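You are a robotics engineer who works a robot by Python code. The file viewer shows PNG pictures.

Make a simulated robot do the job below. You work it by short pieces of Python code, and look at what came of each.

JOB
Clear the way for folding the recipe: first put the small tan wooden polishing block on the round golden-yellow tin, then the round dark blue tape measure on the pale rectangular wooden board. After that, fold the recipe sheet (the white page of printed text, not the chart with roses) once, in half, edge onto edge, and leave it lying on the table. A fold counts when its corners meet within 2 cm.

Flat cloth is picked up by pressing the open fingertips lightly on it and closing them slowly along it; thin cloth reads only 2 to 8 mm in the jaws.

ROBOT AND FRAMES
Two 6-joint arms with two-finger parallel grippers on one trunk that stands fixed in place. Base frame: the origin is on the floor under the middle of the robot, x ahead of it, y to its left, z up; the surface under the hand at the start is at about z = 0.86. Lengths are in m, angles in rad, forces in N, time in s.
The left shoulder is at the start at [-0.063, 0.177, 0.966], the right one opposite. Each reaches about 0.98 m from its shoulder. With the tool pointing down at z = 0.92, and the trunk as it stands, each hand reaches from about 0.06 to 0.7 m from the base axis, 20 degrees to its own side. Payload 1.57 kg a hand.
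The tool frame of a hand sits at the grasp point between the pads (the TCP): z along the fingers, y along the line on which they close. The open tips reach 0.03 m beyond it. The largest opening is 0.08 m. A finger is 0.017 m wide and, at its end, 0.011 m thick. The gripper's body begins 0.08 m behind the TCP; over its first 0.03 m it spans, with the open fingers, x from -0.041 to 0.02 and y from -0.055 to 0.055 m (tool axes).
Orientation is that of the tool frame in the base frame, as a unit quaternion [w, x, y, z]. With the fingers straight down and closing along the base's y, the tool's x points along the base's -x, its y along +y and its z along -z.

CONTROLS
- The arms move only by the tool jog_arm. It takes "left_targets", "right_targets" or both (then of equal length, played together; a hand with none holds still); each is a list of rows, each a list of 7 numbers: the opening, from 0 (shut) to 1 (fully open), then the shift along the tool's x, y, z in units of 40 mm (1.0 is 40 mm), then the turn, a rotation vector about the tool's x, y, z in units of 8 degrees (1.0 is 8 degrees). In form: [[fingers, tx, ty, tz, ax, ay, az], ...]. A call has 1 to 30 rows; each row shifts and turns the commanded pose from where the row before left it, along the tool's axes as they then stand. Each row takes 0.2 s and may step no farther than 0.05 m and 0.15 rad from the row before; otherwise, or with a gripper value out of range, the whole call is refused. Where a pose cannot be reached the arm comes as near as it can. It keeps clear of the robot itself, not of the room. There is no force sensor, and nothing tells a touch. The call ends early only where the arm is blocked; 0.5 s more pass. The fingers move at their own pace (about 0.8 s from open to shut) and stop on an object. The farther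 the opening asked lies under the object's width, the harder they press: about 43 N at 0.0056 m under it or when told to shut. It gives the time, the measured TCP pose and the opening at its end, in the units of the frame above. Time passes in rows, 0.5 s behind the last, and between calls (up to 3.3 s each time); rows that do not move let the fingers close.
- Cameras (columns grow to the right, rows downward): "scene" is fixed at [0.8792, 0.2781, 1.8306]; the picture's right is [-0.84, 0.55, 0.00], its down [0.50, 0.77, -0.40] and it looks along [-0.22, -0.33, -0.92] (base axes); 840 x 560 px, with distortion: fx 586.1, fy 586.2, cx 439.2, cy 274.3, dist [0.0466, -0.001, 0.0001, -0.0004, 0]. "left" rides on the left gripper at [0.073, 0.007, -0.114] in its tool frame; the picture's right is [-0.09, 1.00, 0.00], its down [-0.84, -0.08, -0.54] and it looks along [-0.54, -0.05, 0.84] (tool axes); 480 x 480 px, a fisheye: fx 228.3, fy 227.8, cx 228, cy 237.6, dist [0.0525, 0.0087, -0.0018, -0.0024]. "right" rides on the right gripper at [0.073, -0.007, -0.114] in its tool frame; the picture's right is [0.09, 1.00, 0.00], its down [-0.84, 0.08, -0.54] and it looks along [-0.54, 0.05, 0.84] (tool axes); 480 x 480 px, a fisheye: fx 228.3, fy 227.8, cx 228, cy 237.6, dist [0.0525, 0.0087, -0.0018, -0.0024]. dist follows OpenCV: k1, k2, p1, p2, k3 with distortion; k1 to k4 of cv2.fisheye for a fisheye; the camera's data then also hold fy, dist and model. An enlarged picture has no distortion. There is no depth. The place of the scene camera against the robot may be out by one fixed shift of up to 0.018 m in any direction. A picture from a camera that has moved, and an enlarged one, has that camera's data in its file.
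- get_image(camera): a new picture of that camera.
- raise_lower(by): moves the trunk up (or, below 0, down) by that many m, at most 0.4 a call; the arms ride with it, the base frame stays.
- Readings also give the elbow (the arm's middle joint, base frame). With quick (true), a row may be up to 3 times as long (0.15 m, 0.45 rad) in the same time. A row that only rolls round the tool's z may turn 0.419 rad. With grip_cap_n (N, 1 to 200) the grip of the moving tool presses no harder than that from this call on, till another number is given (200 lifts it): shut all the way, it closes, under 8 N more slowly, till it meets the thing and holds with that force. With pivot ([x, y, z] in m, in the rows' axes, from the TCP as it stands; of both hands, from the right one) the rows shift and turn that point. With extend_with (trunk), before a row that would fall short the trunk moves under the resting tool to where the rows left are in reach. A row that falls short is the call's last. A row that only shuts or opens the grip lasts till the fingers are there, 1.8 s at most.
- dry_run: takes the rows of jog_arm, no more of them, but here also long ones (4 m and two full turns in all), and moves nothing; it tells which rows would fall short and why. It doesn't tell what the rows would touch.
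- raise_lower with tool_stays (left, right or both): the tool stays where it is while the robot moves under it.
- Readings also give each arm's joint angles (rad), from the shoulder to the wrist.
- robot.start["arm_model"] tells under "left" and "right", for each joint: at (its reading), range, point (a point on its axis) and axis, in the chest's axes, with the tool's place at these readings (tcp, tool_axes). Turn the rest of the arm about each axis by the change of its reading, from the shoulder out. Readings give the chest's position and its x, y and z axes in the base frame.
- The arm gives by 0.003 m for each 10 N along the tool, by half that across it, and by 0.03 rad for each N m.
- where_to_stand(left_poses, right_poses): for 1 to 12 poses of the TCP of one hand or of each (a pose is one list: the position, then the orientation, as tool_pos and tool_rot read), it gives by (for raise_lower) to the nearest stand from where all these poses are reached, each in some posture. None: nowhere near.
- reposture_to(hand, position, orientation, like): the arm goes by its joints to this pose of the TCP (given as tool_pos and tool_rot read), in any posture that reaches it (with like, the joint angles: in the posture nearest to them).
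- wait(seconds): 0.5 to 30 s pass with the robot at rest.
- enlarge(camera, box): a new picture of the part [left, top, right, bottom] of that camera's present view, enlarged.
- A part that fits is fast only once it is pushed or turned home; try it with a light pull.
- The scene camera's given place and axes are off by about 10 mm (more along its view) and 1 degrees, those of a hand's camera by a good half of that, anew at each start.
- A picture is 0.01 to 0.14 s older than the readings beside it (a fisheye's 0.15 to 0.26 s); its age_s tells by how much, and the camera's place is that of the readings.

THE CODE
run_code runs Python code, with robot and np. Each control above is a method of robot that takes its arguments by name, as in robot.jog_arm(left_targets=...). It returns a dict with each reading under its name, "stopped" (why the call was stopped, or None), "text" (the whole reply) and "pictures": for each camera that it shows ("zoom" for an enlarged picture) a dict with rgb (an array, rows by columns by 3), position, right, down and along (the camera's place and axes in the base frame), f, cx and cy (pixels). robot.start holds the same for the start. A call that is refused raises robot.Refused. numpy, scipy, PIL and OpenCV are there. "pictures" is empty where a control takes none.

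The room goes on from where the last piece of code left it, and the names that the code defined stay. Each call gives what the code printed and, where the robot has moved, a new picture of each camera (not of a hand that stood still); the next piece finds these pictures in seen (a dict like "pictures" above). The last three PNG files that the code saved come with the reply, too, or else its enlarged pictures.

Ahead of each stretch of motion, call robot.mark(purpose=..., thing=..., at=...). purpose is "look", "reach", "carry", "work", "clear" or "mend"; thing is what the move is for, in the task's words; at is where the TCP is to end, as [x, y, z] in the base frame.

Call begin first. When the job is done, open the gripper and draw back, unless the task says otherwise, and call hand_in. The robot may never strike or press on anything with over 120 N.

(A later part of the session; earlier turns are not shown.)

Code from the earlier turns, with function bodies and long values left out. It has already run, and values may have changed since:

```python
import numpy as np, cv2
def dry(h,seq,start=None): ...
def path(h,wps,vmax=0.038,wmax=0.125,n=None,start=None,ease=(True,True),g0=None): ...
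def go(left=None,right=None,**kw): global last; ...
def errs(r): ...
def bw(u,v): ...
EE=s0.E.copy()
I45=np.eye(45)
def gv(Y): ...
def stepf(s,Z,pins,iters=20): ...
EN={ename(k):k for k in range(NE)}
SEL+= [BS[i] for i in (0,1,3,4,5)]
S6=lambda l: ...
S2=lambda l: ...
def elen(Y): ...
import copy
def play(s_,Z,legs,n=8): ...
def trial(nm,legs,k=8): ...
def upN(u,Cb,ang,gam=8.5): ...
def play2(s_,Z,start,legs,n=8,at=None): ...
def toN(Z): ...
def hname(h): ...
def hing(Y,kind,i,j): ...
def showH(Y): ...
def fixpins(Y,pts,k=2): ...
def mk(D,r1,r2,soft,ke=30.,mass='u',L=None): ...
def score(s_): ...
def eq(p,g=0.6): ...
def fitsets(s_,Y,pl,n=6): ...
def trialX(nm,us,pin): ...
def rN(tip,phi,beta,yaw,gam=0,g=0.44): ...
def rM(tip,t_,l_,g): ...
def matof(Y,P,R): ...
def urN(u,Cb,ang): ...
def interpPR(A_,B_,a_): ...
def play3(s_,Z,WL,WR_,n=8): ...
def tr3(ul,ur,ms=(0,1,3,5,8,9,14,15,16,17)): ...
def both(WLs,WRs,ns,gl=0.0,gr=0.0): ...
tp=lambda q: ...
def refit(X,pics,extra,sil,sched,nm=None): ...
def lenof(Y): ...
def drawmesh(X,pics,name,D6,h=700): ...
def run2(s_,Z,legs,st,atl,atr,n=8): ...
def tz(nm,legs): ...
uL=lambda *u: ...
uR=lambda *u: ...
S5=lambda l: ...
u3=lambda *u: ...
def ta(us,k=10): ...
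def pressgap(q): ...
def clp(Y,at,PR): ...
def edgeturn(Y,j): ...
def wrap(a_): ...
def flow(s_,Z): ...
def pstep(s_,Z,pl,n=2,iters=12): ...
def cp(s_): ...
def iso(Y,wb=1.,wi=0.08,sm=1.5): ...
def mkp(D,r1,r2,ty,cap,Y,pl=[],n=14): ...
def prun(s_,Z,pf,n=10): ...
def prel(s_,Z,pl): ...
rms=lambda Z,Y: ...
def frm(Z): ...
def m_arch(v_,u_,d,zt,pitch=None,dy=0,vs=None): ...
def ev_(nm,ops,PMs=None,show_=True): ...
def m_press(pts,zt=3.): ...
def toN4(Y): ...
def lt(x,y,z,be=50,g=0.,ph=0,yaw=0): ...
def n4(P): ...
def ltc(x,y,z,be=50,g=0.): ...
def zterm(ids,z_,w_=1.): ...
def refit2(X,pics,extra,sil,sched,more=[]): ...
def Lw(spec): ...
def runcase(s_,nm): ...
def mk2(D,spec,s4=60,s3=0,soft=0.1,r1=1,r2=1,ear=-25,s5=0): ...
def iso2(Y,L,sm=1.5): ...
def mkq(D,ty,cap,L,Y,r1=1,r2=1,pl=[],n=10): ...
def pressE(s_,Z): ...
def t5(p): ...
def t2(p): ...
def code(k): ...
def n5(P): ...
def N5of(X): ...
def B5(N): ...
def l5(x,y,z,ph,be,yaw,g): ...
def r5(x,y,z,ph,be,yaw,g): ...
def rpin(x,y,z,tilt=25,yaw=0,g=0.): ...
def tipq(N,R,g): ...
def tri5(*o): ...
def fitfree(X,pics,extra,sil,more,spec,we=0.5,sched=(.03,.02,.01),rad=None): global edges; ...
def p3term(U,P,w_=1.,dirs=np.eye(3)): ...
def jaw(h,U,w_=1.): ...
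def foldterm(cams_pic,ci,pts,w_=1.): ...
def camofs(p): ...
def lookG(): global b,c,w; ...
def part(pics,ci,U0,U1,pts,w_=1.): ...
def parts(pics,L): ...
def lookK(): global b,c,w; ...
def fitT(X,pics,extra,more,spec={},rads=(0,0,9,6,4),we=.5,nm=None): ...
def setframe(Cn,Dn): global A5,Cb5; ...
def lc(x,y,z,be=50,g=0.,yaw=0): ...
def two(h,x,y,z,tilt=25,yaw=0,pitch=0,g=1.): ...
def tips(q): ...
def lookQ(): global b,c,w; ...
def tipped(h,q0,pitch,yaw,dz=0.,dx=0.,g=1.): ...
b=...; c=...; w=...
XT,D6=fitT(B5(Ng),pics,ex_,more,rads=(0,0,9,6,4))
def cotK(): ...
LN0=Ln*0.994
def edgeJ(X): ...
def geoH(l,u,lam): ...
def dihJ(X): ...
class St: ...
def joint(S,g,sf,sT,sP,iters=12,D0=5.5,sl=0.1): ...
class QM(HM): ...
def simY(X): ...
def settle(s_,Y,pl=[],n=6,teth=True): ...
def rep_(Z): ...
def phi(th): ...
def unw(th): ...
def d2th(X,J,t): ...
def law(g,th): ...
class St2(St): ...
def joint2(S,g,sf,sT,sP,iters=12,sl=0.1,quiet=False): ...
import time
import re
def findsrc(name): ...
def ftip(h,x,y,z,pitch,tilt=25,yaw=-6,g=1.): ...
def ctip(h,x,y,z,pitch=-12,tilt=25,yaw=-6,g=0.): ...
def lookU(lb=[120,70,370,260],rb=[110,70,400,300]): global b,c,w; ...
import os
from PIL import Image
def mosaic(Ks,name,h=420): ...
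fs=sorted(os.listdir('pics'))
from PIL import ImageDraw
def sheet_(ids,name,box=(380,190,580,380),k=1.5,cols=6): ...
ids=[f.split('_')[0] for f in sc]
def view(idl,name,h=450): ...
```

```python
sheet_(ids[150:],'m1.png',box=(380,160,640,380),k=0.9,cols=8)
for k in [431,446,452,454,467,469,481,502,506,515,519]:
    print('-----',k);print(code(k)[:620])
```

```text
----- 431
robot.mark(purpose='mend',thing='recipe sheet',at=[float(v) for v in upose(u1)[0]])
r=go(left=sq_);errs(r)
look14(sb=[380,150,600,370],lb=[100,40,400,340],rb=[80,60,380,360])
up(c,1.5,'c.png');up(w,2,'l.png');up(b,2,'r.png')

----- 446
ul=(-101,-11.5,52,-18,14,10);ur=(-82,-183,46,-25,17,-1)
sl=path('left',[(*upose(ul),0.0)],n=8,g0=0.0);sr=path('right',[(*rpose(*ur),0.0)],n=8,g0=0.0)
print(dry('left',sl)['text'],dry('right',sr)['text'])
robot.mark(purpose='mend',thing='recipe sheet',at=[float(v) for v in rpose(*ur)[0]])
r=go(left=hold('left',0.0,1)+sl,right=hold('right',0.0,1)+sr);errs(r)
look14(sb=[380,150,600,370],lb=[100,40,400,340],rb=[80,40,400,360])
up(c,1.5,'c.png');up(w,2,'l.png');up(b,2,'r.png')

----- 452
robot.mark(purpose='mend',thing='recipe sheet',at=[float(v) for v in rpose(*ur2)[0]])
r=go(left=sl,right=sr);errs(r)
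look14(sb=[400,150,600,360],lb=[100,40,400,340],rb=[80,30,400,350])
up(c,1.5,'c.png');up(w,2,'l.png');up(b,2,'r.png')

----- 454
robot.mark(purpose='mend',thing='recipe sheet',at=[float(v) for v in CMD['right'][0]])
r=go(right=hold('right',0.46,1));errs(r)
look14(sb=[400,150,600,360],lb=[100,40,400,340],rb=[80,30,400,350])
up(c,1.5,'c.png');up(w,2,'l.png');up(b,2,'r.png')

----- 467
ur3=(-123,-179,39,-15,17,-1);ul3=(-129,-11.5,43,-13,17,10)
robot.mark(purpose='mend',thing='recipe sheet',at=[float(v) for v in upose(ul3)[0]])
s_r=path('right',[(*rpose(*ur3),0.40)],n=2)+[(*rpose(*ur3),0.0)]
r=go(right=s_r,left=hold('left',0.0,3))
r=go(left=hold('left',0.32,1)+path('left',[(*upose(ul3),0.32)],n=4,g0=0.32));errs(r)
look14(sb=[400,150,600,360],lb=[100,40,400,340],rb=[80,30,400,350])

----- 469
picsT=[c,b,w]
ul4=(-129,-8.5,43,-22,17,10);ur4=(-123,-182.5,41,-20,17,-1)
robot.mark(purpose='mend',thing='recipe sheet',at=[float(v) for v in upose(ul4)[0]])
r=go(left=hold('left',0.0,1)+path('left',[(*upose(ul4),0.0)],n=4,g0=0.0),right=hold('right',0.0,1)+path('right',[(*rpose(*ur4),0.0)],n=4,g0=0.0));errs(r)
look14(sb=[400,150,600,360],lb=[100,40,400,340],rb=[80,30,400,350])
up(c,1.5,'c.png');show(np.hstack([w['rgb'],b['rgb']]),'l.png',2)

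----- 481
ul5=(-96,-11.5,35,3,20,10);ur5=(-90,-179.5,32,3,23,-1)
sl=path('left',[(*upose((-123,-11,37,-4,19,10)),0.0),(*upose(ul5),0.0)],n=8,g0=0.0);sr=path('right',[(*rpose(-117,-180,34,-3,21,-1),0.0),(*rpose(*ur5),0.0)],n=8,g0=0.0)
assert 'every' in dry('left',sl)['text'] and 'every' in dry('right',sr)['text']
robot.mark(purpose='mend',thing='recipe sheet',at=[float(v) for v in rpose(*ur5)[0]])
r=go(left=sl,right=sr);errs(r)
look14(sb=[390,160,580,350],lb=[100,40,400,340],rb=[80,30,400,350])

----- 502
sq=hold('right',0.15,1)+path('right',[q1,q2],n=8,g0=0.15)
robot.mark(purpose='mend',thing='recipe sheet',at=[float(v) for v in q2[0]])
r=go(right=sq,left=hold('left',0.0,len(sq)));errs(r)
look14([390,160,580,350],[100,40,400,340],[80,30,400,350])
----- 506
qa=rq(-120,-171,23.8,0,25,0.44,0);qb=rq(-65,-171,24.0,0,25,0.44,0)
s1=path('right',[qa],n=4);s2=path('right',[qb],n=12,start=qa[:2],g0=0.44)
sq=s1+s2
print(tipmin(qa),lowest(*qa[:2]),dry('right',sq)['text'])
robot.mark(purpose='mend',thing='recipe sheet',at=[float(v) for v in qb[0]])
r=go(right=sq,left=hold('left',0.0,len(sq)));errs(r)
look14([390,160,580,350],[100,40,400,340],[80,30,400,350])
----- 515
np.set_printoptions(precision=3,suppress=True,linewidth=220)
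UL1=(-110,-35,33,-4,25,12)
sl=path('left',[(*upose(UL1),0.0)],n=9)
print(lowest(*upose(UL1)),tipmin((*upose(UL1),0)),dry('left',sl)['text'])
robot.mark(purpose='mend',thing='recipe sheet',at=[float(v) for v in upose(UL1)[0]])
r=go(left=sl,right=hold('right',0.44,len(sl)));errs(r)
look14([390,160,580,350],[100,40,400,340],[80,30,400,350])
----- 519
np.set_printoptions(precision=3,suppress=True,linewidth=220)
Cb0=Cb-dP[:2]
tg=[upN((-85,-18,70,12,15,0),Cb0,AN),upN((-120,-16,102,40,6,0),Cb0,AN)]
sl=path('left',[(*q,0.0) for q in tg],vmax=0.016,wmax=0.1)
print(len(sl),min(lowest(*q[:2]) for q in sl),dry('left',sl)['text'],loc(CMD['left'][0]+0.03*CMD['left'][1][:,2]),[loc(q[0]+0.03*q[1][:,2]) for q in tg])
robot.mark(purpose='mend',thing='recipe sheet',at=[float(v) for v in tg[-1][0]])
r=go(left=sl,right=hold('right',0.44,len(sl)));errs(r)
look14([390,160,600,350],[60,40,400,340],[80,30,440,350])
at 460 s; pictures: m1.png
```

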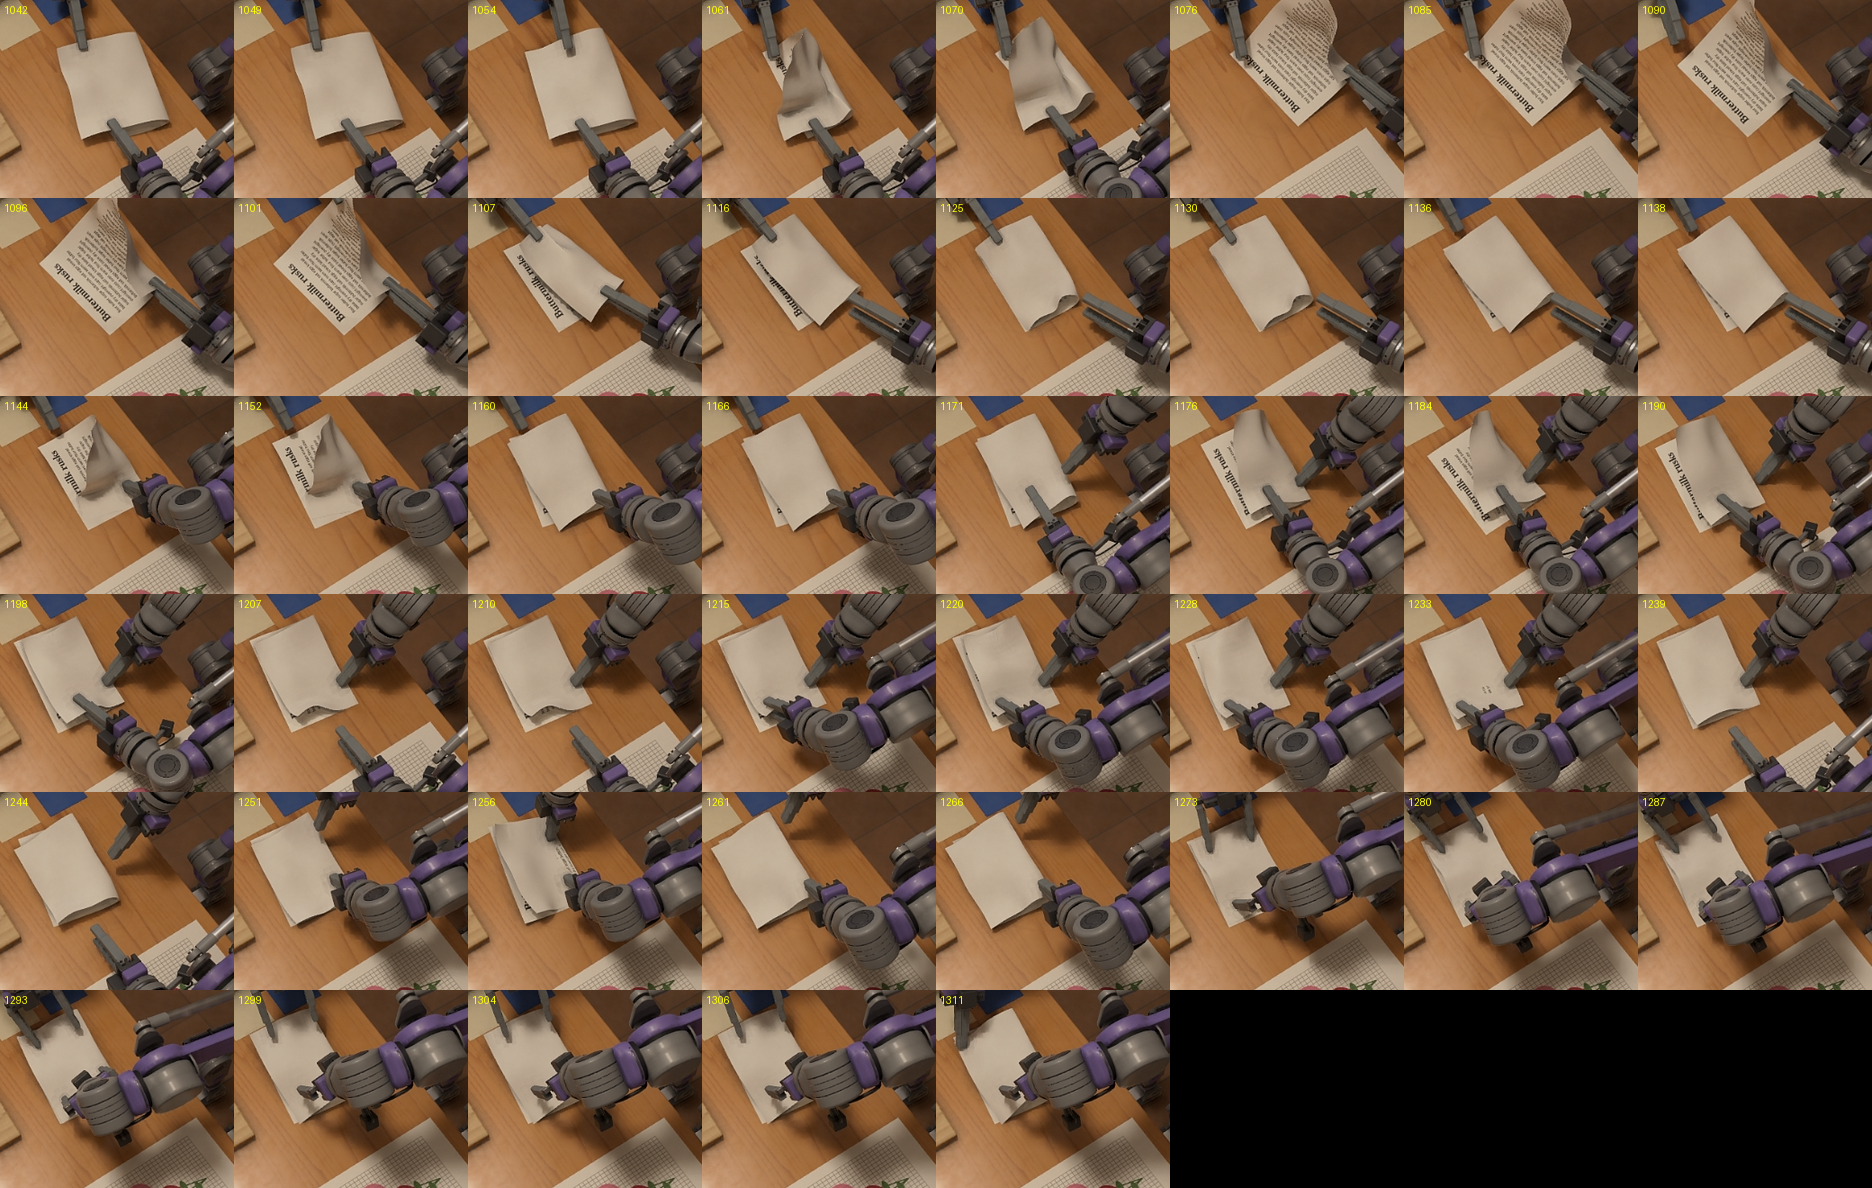

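```python
kk=[]
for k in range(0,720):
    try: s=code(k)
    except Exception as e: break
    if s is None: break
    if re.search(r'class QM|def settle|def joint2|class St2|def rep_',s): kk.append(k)
print(k,kk)
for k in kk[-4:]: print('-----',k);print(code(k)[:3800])
print(os.cpu_count())
import importlib
for m in ['numba','jax','torch','mujoco','cffi','ctypes']:
    print(m, importlib.util.find_spec(m) is not None)
import shutil;print(shutil.which('gcc'),shutil.which('cc'))
```

```text
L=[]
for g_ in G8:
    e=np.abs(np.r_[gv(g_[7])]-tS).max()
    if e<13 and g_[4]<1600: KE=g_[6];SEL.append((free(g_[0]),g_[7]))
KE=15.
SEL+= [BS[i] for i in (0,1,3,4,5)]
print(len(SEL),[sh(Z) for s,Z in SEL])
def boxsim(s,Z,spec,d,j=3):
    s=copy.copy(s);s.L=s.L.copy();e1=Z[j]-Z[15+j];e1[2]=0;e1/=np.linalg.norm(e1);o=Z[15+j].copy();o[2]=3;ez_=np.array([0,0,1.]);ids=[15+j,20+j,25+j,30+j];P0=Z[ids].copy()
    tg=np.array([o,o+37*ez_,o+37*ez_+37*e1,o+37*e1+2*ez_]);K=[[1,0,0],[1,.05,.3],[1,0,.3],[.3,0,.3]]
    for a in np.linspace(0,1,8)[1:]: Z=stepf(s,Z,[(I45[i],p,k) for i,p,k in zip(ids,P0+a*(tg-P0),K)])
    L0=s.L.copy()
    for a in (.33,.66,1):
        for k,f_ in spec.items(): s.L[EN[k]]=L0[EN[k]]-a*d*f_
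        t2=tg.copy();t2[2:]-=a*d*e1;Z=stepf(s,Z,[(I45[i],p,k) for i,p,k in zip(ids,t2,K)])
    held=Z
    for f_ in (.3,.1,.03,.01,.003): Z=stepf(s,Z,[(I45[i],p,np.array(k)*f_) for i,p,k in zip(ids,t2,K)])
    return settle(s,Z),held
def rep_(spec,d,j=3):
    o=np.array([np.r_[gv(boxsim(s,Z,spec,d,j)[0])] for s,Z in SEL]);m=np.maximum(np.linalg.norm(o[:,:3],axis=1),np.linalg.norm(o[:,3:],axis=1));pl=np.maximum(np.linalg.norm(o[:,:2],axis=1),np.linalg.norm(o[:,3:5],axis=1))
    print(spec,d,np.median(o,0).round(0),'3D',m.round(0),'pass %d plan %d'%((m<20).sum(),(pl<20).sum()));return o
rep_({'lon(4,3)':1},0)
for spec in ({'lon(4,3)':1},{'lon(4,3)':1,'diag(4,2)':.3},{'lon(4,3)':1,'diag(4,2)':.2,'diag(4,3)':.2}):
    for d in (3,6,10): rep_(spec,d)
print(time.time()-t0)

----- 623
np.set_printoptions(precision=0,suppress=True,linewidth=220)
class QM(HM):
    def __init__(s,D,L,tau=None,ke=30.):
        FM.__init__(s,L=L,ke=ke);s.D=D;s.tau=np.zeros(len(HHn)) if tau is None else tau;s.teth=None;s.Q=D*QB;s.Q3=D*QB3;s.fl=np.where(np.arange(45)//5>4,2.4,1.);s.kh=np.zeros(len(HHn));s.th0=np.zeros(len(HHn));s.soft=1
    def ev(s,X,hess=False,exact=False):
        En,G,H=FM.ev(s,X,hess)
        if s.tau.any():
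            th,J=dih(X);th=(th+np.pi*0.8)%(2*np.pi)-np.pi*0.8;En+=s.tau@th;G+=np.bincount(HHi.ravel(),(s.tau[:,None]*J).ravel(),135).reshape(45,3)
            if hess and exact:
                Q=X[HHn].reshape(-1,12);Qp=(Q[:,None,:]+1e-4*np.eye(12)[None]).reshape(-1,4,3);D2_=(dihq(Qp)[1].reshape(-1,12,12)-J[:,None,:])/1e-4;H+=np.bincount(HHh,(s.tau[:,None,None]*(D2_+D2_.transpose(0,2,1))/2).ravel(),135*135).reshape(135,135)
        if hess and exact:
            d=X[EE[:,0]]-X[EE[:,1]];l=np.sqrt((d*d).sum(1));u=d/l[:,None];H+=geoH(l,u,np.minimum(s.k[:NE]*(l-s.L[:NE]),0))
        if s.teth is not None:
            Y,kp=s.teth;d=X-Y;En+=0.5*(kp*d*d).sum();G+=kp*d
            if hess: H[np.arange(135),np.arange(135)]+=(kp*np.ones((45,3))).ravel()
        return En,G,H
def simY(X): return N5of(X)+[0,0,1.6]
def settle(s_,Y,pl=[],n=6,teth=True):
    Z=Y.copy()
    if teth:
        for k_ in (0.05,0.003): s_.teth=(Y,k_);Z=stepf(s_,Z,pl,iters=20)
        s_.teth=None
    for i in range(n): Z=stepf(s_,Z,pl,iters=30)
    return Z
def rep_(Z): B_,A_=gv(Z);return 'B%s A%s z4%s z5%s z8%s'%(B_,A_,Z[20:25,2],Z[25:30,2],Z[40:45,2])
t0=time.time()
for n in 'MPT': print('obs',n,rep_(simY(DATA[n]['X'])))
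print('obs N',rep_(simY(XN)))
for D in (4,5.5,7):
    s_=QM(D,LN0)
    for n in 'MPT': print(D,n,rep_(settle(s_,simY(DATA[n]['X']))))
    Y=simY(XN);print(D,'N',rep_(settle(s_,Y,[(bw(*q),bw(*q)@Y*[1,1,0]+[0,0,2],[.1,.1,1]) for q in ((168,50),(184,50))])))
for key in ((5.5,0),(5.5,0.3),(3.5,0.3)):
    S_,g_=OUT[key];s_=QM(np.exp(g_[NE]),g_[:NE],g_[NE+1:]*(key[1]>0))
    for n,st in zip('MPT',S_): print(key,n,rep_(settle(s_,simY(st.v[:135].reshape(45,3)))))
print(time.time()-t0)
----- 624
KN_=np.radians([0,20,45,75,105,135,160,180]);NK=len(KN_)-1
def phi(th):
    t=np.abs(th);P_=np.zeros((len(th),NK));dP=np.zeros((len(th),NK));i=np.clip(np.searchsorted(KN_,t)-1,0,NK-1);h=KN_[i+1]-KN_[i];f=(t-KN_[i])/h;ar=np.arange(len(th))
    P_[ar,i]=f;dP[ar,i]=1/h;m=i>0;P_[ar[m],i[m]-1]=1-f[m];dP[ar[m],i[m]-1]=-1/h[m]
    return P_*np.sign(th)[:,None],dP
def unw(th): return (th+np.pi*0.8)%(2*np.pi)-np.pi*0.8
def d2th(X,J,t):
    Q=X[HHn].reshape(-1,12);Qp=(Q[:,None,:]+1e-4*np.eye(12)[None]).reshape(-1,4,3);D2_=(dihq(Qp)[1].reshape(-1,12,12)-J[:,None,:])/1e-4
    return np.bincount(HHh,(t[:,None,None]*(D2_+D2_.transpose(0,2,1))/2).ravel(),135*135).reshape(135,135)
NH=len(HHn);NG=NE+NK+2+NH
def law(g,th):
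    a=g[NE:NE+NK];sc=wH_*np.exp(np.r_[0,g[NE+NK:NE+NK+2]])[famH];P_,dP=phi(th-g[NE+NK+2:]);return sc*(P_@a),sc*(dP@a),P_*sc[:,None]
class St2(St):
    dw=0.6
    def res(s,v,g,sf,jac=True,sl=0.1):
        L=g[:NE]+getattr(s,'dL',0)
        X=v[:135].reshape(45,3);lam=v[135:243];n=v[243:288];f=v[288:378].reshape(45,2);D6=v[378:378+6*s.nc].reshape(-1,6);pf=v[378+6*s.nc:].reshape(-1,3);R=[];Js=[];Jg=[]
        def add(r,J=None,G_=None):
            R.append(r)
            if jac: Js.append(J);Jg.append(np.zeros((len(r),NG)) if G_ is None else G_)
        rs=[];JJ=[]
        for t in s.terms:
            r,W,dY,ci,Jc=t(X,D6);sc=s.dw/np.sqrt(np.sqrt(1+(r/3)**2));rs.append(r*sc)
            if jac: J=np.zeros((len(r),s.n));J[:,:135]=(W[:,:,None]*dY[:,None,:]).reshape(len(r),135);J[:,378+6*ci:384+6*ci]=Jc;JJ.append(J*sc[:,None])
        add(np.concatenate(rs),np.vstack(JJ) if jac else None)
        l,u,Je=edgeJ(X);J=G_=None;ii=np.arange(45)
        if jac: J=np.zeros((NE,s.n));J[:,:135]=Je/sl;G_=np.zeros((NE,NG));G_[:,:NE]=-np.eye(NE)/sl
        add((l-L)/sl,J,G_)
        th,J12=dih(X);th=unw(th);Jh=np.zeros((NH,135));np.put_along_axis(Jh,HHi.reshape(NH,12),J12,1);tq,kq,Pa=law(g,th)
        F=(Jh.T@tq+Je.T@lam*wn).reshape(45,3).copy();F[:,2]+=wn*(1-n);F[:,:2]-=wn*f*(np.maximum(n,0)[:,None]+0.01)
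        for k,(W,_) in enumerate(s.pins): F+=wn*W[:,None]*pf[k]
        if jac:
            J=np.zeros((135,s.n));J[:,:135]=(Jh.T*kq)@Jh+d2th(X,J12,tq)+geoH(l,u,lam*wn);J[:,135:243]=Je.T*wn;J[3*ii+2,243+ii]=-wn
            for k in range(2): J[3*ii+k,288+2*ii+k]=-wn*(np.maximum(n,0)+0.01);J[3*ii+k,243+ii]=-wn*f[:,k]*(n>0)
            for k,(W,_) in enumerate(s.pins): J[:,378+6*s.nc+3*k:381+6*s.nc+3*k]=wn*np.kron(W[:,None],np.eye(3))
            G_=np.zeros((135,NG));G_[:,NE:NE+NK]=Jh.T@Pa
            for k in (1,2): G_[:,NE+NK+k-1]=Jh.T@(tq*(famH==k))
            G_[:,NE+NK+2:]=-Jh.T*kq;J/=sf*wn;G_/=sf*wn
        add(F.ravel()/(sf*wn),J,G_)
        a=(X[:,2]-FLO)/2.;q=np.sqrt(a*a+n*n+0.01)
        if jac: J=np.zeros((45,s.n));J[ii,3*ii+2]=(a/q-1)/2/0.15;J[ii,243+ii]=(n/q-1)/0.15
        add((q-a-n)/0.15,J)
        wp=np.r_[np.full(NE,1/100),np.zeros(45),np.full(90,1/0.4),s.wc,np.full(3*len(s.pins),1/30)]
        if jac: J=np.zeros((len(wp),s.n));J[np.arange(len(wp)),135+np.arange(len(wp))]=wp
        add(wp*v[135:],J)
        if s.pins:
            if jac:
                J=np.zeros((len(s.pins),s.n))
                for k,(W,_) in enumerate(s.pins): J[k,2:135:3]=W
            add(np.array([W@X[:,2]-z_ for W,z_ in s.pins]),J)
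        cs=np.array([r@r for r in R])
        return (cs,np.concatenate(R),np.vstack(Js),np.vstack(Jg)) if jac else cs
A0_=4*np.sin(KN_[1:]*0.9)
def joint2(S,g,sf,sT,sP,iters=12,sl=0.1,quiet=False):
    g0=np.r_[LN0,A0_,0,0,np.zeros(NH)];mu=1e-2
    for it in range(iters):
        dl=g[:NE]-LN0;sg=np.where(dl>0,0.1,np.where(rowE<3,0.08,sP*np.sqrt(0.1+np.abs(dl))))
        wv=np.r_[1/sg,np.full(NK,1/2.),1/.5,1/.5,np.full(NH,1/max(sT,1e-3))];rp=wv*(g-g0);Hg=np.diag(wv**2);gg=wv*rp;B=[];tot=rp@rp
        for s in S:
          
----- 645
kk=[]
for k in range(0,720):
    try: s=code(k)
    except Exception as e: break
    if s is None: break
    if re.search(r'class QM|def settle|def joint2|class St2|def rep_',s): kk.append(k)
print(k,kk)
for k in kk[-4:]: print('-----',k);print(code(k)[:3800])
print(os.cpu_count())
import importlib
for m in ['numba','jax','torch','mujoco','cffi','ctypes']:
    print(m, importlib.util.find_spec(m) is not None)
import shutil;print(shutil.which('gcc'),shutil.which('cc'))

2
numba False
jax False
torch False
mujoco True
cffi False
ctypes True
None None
at 460 s; pictures: none, as the robot has not moved
```

```python
np.set_printoptions(precision=0,suppress=True,linewidth=220)
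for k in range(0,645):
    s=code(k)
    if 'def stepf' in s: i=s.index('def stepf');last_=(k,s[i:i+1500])
print(last_)
print(list(EN)[::9])
t0=time.time()
YT=simY(XT);print('obs',rep_(YT))
def mk(spec):
    L=LN0.copy()
    for k,v in spec.items(): L[EN[k]]+=v
    return L
for D in (4,5.5,7):
    for spec in ({},{'lon(4,1)':-2},{'lon(5,1)':-2},{'lon(4,1)':-2,'lon(5,1)':-2},{'lon(4,1)':-4}):
        s_=QM(D,mk(spec));print(D,spec,rep_(settle(s_,YT)))
print(time.time()-t0)
```

```text
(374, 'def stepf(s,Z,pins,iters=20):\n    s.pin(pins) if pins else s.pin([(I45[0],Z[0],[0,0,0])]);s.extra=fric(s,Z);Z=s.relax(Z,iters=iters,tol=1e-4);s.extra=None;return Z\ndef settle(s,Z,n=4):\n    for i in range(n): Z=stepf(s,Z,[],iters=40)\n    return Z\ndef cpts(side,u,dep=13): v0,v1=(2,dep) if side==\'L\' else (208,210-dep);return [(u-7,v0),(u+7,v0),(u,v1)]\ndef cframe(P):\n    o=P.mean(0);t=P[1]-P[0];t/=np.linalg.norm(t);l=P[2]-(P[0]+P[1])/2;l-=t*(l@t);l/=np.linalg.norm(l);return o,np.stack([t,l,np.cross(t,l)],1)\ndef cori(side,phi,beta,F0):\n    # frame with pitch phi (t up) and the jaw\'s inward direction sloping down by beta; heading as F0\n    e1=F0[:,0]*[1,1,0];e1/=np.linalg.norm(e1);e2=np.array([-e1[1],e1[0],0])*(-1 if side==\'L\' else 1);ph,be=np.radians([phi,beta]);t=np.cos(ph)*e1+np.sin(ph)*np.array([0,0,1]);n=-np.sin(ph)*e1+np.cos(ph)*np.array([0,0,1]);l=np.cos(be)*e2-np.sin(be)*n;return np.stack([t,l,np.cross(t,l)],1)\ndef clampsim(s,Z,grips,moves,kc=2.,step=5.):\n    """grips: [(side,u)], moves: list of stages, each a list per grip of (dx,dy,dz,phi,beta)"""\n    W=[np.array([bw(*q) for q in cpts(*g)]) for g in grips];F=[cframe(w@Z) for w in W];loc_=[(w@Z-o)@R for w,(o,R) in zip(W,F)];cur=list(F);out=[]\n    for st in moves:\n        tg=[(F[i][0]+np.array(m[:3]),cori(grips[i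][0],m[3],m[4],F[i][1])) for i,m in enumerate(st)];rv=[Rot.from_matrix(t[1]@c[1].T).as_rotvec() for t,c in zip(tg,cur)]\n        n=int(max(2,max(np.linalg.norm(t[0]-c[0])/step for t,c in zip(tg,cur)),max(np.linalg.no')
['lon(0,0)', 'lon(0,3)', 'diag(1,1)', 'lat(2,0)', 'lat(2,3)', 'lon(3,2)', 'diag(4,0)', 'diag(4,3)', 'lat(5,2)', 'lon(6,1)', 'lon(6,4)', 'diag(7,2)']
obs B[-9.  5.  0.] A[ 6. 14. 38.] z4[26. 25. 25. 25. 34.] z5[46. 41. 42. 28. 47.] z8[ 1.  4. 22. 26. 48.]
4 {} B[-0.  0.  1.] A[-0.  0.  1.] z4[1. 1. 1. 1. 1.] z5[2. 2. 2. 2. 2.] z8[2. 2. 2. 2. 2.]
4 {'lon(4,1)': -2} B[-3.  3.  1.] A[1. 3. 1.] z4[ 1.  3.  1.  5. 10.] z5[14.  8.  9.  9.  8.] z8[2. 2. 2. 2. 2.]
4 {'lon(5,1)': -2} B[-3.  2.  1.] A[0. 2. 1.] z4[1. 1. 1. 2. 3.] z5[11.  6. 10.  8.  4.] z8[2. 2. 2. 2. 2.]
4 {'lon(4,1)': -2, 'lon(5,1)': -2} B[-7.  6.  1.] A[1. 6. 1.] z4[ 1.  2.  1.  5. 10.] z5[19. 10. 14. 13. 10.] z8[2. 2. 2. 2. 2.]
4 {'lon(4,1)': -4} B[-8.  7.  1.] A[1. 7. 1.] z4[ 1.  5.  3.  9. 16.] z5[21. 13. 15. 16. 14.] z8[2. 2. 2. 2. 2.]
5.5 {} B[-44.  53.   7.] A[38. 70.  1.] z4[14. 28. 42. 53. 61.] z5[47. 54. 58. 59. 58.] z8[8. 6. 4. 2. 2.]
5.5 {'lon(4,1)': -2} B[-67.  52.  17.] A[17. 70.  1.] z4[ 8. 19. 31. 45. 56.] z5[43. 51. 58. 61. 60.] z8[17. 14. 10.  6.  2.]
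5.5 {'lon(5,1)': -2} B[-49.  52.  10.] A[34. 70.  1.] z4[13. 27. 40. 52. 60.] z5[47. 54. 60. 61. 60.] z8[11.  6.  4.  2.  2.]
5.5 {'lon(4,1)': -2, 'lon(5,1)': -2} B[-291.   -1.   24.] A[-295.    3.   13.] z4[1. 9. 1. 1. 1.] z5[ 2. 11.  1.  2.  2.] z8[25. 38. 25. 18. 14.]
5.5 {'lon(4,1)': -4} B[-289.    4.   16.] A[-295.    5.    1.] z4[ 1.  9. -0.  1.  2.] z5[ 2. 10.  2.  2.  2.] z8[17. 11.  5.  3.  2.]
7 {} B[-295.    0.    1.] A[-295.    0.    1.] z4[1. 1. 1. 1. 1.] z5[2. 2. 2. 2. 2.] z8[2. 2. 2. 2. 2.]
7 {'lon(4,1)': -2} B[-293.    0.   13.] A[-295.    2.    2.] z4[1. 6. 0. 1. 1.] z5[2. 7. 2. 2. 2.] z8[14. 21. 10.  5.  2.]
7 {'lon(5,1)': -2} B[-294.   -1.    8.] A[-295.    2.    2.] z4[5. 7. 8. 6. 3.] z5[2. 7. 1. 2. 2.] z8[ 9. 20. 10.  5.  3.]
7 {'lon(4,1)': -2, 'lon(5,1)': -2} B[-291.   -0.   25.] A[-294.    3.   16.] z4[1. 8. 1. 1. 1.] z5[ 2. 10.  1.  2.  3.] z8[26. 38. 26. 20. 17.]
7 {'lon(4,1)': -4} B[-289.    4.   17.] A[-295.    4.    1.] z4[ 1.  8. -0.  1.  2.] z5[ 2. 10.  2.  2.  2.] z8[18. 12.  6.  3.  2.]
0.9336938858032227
at 460 s; pictures: none, as the robot has not moved
```

```python
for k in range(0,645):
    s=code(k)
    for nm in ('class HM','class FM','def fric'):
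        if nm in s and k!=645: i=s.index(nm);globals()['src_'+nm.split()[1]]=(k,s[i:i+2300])
print(src_HM[1][:1700]);print('....');print(src_FM[1][:2300]);print('....');print(src_fric[1][:900])
for s_,Z in SEL:
    s_=copy.copy(s_);print(type(s_).__name__,rep_(Z)[:45],'|',rep_(settle(s_,YT,teth=False)))
```

```text
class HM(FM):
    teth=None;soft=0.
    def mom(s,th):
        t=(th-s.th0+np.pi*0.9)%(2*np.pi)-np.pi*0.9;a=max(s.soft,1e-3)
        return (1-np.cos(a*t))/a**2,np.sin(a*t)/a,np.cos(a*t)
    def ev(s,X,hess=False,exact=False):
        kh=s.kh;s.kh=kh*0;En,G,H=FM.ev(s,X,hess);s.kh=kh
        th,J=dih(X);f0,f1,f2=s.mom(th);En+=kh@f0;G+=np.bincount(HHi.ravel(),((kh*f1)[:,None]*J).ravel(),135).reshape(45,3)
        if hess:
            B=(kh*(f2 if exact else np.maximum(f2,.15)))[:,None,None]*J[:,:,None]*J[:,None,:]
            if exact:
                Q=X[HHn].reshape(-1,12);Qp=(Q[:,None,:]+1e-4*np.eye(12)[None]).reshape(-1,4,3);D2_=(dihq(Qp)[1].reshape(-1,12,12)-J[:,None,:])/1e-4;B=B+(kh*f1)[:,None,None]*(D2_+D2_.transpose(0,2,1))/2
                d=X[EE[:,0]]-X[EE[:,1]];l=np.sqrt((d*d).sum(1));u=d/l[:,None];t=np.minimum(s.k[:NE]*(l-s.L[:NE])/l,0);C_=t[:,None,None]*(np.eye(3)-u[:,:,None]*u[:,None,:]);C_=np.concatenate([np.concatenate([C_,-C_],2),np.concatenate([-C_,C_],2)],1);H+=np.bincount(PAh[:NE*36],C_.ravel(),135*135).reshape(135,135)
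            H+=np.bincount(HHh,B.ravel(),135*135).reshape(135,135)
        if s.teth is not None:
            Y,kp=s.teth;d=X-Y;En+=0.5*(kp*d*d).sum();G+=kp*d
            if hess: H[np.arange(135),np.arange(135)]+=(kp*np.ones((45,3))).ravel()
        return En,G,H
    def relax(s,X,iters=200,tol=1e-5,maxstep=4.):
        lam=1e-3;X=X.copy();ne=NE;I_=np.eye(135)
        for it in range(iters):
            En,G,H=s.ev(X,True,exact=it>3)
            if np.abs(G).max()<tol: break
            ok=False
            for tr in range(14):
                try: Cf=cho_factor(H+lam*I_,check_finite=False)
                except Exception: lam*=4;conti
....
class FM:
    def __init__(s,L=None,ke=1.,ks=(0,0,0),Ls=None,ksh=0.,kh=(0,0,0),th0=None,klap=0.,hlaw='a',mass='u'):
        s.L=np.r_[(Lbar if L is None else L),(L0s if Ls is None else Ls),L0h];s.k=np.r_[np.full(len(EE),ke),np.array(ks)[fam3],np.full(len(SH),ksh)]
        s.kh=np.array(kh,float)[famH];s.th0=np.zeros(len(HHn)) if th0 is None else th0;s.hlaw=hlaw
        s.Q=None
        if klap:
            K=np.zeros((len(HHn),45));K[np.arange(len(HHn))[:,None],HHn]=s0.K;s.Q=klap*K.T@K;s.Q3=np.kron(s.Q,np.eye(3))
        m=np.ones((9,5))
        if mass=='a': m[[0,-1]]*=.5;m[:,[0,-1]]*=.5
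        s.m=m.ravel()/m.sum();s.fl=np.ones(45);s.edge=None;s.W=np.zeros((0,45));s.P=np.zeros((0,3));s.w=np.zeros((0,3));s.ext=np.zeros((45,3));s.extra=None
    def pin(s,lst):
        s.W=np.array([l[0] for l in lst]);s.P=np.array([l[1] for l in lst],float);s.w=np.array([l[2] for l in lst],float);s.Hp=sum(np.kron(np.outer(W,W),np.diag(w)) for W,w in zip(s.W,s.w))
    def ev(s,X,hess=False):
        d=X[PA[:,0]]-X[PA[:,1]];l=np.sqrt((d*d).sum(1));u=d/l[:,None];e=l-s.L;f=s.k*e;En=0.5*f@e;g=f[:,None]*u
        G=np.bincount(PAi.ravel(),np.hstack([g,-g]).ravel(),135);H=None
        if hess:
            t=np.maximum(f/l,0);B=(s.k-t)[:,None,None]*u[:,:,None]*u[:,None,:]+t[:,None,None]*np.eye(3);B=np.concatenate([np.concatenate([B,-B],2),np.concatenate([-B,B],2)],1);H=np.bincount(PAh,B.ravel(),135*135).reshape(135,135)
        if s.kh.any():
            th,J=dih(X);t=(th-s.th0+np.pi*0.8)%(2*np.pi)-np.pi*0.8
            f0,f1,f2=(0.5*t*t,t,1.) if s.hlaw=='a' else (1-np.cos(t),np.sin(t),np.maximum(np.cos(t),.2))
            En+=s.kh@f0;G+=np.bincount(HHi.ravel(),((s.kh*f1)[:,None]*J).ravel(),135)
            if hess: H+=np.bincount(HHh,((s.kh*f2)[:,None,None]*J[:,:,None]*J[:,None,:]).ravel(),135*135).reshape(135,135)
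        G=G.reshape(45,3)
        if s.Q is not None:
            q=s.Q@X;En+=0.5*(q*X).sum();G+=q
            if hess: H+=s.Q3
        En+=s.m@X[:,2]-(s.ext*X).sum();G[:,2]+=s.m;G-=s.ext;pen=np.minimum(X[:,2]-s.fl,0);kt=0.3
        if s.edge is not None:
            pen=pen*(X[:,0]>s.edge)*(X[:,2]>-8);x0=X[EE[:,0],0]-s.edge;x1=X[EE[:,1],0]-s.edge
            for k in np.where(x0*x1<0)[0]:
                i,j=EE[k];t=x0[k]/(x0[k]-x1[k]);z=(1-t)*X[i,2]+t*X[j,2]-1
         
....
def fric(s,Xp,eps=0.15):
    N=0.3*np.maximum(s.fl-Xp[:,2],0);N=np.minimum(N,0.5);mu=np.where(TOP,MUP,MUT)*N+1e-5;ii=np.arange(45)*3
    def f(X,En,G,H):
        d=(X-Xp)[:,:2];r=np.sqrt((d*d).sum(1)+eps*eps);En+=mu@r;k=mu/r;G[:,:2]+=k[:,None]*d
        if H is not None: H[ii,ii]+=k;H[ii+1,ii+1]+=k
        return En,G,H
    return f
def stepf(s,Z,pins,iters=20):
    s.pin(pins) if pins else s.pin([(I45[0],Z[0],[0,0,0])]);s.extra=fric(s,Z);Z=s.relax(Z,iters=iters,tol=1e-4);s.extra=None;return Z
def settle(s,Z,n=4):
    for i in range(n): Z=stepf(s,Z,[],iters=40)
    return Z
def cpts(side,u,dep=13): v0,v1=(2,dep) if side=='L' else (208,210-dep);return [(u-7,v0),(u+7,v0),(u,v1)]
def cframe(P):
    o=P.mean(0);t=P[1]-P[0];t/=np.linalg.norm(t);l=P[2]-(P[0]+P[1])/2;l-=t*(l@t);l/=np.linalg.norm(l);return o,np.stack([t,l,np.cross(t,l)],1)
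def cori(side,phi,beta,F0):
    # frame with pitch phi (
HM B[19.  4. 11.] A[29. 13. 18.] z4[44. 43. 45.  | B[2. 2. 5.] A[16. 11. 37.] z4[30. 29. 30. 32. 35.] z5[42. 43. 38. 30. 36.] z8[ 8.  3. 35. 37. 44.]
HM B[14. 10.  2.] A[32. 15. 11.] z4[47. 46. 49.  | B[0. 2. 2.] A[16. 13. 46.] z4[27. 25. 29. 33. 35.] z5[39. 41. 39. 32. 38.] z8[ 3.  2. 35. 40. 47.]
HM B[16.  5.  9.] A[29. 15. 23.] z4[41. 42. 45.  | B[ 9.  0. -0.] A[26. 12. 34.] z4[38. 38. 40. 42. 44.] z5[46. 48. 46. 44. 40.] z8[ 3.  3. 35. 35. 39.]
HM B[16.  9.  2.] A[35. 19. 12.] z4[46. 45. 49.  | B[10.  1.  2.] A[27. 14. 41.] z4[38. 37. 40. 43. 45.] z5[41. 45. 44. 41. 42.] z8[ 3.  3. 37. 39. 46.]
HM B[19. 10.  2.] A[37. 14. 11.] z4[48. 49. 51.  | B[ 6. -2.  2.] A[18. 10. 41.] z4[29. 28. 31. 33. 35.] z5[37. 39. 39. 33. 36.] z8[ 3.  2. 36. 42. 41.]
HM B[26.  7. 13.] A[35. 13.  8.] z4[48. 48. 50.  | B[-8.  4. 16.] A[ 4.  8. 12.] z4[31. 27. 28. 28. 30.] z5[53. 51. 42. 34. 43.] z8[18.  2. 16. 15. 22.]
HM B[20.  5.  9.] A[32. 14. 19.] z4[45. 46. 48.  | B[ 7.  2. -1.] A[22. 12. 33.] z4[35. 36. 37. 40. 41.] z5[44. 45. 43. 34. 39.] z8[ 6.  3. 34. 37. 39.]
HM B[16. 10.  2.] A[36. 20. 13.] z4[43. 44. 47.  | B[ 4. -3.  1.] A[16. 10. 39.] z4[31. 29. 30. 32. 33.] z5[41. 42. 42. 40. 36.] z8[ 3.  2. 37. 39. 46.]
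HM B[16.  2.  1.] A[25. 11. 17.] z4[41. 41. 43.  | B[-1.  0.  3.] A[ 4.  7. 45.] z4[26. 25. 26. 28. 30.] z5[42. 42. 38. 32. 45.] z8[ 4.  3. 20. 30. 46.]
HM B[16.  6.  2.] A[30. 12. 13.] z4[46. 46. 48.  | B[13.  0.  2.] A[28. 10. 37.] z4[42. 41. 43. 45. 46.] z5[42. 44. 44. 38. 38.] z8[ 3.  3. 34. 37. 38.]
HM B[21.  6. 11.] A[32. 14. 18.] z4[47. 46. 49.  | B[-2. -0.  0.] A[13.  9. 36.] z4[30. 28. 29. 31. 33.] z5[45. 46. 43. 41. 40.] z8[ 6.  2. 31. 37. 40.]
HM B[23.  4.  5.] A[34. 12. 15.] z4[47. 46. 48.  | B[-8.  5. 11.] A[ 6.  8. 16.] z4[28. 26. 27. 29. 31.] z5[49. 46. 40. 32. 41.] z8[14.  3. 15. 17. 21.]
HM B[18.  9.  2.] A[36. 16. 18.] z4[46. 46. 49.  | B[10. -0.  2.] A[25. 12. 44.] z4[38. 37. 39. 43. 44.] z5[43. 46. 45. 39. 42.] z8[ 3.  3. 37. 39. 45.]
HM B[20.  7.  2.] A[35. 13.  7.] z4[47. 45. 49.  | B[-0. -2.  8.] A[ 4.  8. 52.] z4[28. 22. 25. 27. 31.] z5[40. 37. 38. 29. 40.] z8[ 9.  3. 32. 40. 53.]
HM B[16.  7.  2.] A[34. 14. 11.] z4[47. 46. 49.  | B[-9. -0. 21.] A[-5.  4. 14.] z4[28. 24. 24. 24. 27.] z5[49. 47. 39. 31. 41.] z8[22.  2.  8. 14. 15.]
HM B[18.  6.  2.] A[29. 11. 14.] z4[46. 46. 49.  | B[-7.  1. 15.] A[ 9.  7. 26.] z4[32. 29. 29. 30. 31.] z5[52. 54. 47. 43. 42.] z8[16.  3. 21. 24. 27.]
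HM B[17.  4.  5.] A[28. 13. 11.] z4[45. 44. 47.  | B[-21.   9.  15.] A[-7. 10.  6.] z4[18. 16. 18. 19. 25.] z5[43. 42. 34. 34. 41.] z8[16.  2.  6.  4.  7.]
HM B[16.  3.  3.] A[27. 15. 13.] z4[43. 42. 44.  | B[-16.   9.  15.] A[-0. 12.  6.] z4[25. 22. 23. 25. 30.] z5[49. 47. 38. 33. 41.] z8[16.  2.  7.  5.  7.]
at 460 s; pictures: none, as the robot has not moved
```

```python
t0=time.time()
ENS=[]
for s_,Z in SEL:
    s_=copy.copy(s_);Z=settle(s_,YT,teth=False)
    if gv(Z)[1][2]>25: ENS.append((s_,Z))
print(len(ENS))
nd=lambda v,c_:v*5+c_
def press_(s_,Z,ids_,tg=None,n=6,kxy=0.0):
    P0=Z[ids_].copy();tg=P0*[1,1,0]+[0,0,2.6] if tg is None else tg
    for a in np.linspace(0,1,n+1)[1:]: Z=stepf(s_,Z,[(I45[i],p,[kxy,kxy,.3]) for i,p in zip(ids_,P0+a*(tg-P0))])
    return Z
def lift_(s_,Z,ids_):
    # ceiling rising slowly: hold z only while the sheet pushes up
    P=Z[ids_].copy()
    for k_ in (.03,.01,.003,.001,.0003): Z=stepf(s_,Z,[(I45[i],p,[k_*.3,k_*.3,k_]) for i,p in zip(ids_,P)])
    return settle(s_,Z,teth=False,n=5)
UU=[]
for s_,Z in ENS:
    W_=bw(282,201);P0=W_@Z;Z1=Z
    for a in np.linspace(0,1,7)[1:]: Z1=stepf(s_,Z1,[(W_,P0+a*(np.array([Z[4,0]-14,P0[1]-2,3])-P0),[.02,.02,.3])])
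    Z2=Z1
    for k_ in (.03,.01,.003,.001,.0003): Z2=stepf(s_,Z2,[(W_,W_@Z1,[k_*.3,k_*.3,k_])])
    Z2=settle(s_,Z2,teth=False,n=5);UU.append(Z1)
    print(rep_(Z1),'| free',rep_(Z2)[:34])
print(time.time()-t0)
```

```text
13
B[ 3. -1. 11.] A[ 9.  7. -4.] z4[34. 30. 28. 28. 30.] z5[47. 44. 34. 20. 18.] z8[14.  2. 27. 13.  3.] | free B[2. 1. 5.] A[15. 11. 37.] z4[30. 
B[-7.  2. -4.] A[8. 5. 2.] z4[42. 36. 33. 31. 30.] z5[58. 52. 42. 27. 26.] z8[ 3.  3. 17.  7.  2.] | free B[-7.  4. -5.] A[15.  8. 27.] z4[3
B[-3.  1.  8.] A[ 8.  9. -4.] z4[36. 32. 30. 30. 30.] z5[55. 51. 42. 35. 24.] z8[11.  2. 25. 10.  2.] | free B[ 6.  0. -0.] A[23. 12. 33.] z4[3
B[-9.  4. 14.] A[ 6. 10. -4.] z4[34. 29. 29. 29. 29.] z5[53. 51. 43. 37. 31.] z8[15.  2. 19.  6.  2.] | free B[-8.  5. 11.] A[12. 11. 14.] z4[3
B[ 2. -2.  2.] A[9. 5. 1.] z4[34. 29. 29. 29. 30.] z5[42. 40. 35. 22. 19.] z8[ 3.  2. 25. 14.  2.] | free B[ 5. -2.  2.] A[17. 10. 40.] z4[2
B[ 5. -1.  4.] A[10.  7. -4.] z4[35. 32. 31. 31. 32.] z5[45. 42. 35. 22. 20.] z8[11.  2. 26. 14.  2.] | free B[ 6.  2. -1.] A[21. 12. 33.] z4[3
B[-2. -3.  2.] A[ 7.  5. -4.] z4[40. 34. 32. 29. 28.] z5[57. 51. 43. 35. 22.] z8[ 3.  2. 26. 11.  2.] | free B[ 1. -2.  1.] A[14. 10. 38.] z4[3
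B[-8.  2.  9.] A[-5.  3.  1.] z4[36. 28. 23. 19. 19.] z5[59. 50. 36. 20. 30.] z8[10.  2.  8.  2.  2.] | free B[-3.  1.  4.] A[ 3.  7. 44.] z4[2
B[ 5. -1. -2.] A[10.  5.  1.] z4[35. 30. 32. 32. 33.] z5[28. 31. 31. 22. 18.] z8[ 3.  3. 23. 14.  2.] | free B[ 9. -0. -0.] A[23. 10. 39.] z4[3
B[-2. -2.  8.] A[ 5.  5. -1.] z4[40. 33. 31. 28. 26.] z5[57. 53. 42. 33. 25.] z8[13.  2. 22. 11.  2.] | free B[-4. -1.  1.] A[10.  8. 34.] z4[2
B[-15.   7.   6.] A[5. 9. 1.] z4[33. 29. 28. 28. 30.] z5[54. 50. 39. 29. 31.] z8[ 8.  2. 13.  4.  2.] | free B[-13.   8.   5.] A[12. 12. 22.] z
B[10. -6. 16.] A[8. 3. 1.] z4[34. 25. 29. 30. 34.] z5[33. 22. 28. 19. 22.] z8[17.  2. 27. 12.  2.] | free B[14. -0. 12.] A[22.  9. 17.] z4[3
B[-4. -1. 13.] A[4. 5. 0.] z4[43. 37. 33. 31. 29.] z5[62. 60. 50. 41. 34.] z8[22.  2. 12.  4.  2.] | free B[-7.  1.  7.] A[ 8.  7. 21.] z4[3
3.1656928062438965
at 460 s; pictures: none, as the robot has not moved
```

```python
t0=time.time()
def rel(s_,Z,pl):
    for k_ in (.03,.01,.003,.001,.0003): Z=stepf(s_,Z,[(W,W@Z0_,[k_*.3,k_*.3,k_]) for W,Z0_ in pl])
    return settle(s_,Z,teth=False,n=5)
def summ(o,lab):
    o=np.array(o);m=np.maximum(np.linalg.norm(o[:,:3],axis=1),np.linalg.norm(o[:,3:],axis=1));pl=np.maximum(np.linalg.norm(o[:,:2],axis=1),np.linalg.norm(o[:,3:5],axis=1))
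    print(lab,np.median(o,0).round(0),'3D',m.round(0),'pass %d plan %d'%((m<20).sum(),(pl<20).sum()))
print('A',tri5((c,*t5((250,240))),(b,*t2((304,534)))),'D',tri5((c,*t5((243,212))),(b,*t2((308,497)))),'B',tri5((c,*t5((549,758))),(w,*t2((716,399)))),'C',tri5((c,*t5((505,754))),(w,*t2((746,432)))))
W_=bw(282,201)
for dx,dy in ((0,0),(-8,0),(-16,0),(-24,0),(0,-10),(-8,-10),(-16,-10),(8,-10)):
    o=[]
    for (s_,Z),Z1 in zip(ENS,UU):
        P0=W_@Z1;Z2=Z1;hold_=[(I45[i],Z1[i],[.02,.02,0]) for i in (0,4)]
        for a in np.linspace(0,1,6)[1:]: Z2=stepf(s_,Z2,[(W_,P0+a*np.array([dx,dy,0]),[.05,.05,.3])]+hold_)
        o.append(np.r_[gv(rel(s_,Z2,[(W_,Z2)]))])
    summ(o,(dx,dy))
print(time.time()-t0)
```

```text
A (array([  -0., -199.,    3.]), array([1., 1.])) D (array([  -2., -210.,    3.]), array([1., 1.])) B (array([-16.,   6.,  -0.]), array([0., 0.])) C (array([-5., -1., -1.]), array([0., 0.]))
(0, 0) [ 1.  1.  2. 15. 10. 33.] 3D [42. 31. 42. 21. 45. 41. 41. 45. 47. 36. 28. 30. 23.] pass 0 plan 8
(-8, 0) [-1.  1.  4. 14. 10. 33.] 3D [42. 24. 42. 21. 45. 41. 40. 45. 46. 33. 24. 30. 20.] pass 1 plan 9
(-16, 0) [-2.  1.  5. 14.  9. 33.] 3D [42. 19. 42. 21. 44. 41. 40. 45. 46. 29. 24. 30. 17.] pass 2 plan 9
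(-24, 0) [-3.  1.  5. 12. 10. 24.] 3D [42. 17. 42. 21. 26. 41. 40. 45. 46. 22. 24. 30. 16.] pass 2 plan 9
(0, -10) [ 2.  0.  1. 15.  9. 34.] 3D [42. 45. 42. 23. 45. 42. 42. 45. 47. 36. 30. 30. 25.] pass 0 plan 9
(-8, -10) [ 1.  1.  4. 13.  9. 33.] 3D [42. 24. 42. 22. 44. 42. 41. 45. 46. 34. 27. 30. 23.] pass 0 plan 9
(-16, -10) [-1.  1.  4. 12.  9. 31.] 3D [42. 23. 42. 21. 33. 42. 40. 45. 46. 31. 25. 30. 21.] pass 0 plan 9
(8, -10) [ 5. -0.  2. 18.  9. 34.] 3D [47. 44. 42. 26. 45. 44. 44. 45. 48. 37. 32. 31. 28.] pass 0 plan 6
22.258604526519775
at 460 s; pictures: none, as the robot has not moved
```

```python
t0=time.time()
def ends(name):
    e=EE[EN[name]];return [int(e[0]),int(e[1])]
def tuck(s_,Z,name,d,back=0.):
    s_=copy.copy(s_);s_.L=s_.L.copy();ii=sorted(ends(name));Z=press_(s_,Z,ii,kxy=0.002)
    L0=s_.L[EN[name]]
    for a in (.25,.5,.75,1):
        s_.L[EN[name]]=L0-a*d;Z=stepf(s_,Z,[(I45[ii[0]],Z[ii[0]]*[1,1,0]+[0,0,2.6],[.05,.05,.3]),(I45[ii[1]],Z[ii[1]]*[1,1,0]+[0,0,2.6],[0,0,.3])])
    return s_,rel(s_,Z,[(I45[i],Z) for i in ii]),Z
RES={}
for name in ('lon(6,4)','lon(5,4)','lon(4,4)','lon(4,3)','lon(5,3)','lon(6,3)','lon(7,3)','lat(8,2)','lat(8,1)'):
    for d in (4,9):
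        o=[np.r_[gv(tuck(s_,Z1,name,d)[1])] for (s_,Z),Z1 in zip(ENS,UU)];RES[name,d]=o;summ(o,'%s %d'%(name,d))
    if time.time()-t0>100: break
print(time.time()-t0)
```

```text
lon(6,4) 4 [ 4. -1.  2. 12.  9. 36.] 3D [40. 45. 37. 19. 45. 42. 41. 49. 47. 33. 30. 29. 31.] pass 1 plan 8
lon(6,4) 9 [ 4. -1.  2.  6.  7. 32.] 3D [36. 41. 31. 16. 41. 35. 36. 46. 43. 30. 27. 28. 27.] pass 1 plan 13
lon(5,4) 4 [ 8. -1.  4. 13.  6. 27.] 3D [31. 40. 23. 16. 41. 37. 32. 37. 42. 26. 18. 26. 38.] pass 2 plan 11
lon(5,4) 9 [10. -1.  6. 10.  5. 20.] 3D [33. 34. 14. 17. 33. 31. 21. 30. 36. 19. 15. 27. 27.] pass 4 plan 10
lon(4,4) 4 [ 3. -4.  3.  5.  2. 23.] 3D [17. 44. 26. 19. 22. 43. 31. 41. 18. 28. 50. 27. 22.] pass 3 plan 10
lon(4,4) 9 [ 5. -9.  3. -3. -2. 15.] 3D [ 18.  34. 286.  12.  13.  35.  22.  34.  19.  22.  45.  29.  16.] pass 5 plan 9
lon(4,3) 4 [-4.  1.  2.  5.  8. 26.] 3D [37. 21. 35. 30. 25. 32. 50. 42. 42. 27. 24. 24. 42.] pass 0 plan 12
lon(4,3) 9 [-20.   3.   6.  -4.   7.  22.] 3D [ 32.  22. 290.  20.  28.  34.  28.  40.  35.  39.  24.  30.  42.] pass 0 plan 6
lon(5,3) 4 [ 4.  5.  7. 10.  9. 11.] 3D [40. 18. 30. 21. 31. 15. 19. 12. 30. 16. 17. 19. 32.] pass 7 plan 11
lon(5,3) 9 [ 0.  3. 13. -0.  7. 10.] 3D [31. 26. 45. 23. 23. 12. 21. 14. 29.  9. 19. 13. 25.] pass 5 plan 12
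lon(6,3) 4 [ 4.  3.  2. 18. 14. 21.] 3D [39. 38. 40. 37. 55. 21. 36. 49. 54. 18. 32. 19. 39.] pass 2 plan 5
lon(6,3) 9 [ 5.  2.  4. 10. 16. 22.] 3D [31. 38. 41. 39. 48. 21. 22. 44. 48. 13. 34. 16. 24.] pass 2 plan 9
lon(7,3) 4 [ 3.  2.  4. 17. 14. 31.] 3D [31. 51. 43. 33. 59. 32. 32. 39. 61. 34. 39. 28. 48.] pass 0 plan 5
lon(7,3) 9 [ 4.  2.  5. 19. 18. 30.] 3D [31. 46. 51. 45. 63. 31. 35. 45. 60. 37. 42. 25. 47.] pass 0 plan 4
lat(8,2) 4 [-0.  1.  2. 14. 14. 29.] 3D [41. 32. 37. 21. 45. 44. 38. 50. 50. 33. 26. 37. 21.] pass 0 plan 7
lat(8,2) 9 [ 1.  1.  3. 14. 17. 26.] 3D [37. 30. 31. 22. 41. 41. 34. 44. 47. 30. 26. 42. 20.] pass 0 plan 2
lat(8,1) 4 [ 3.  2.  2. 16. 13. 23.] 3D [34. 37. 36. 19. 37. 36. 30. 36. 41. 27. 29. 27. 19.] pass 2 plan 4
lat(8,1) 9 [ 5.  0.  2. 17. 15. 10.] 3D [23. 30. 29. 20. 23. 28. 21. 27. 34. 24. 27. 26. 18.] pass 2 plan 4
61.52334403991699
at 460 s; pictures: none, as the robot has not moved
```

```python
sr=path('right',[ctip('right',-25,-190,2.5,-12),ctip('right',-35,-191,2.8,-12)],n=7)
print(dry('right',sr)['text'])
robot.mark(purpose='work',thing='recipe sheet',at=[float(v) for v in sr[-1][0]])
r=go(right=sr);errs(r)
lookU(rb=[150,110,450,320])
```

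```text
every row is in reach
left [ 1. -0.  1.] err mm [-1. -1. -0.] rot deg [-0.  0. -0.] w 0.0801
right [ 1. -0.  1.] err mm [1. 2. 0.] rot deg [0. 0. 0.] w 0.0
stopped: None clock 461.2 chest [-0.0921, 0.001, 0.9705]
left [-1. -1. -0.] [-2.  3. -1.] 0.0801
right [1. 2. 0.] [4. 5. 2.] 0.0
at 461 s; pictures: scene, right, c.png, l.png, r.png
```

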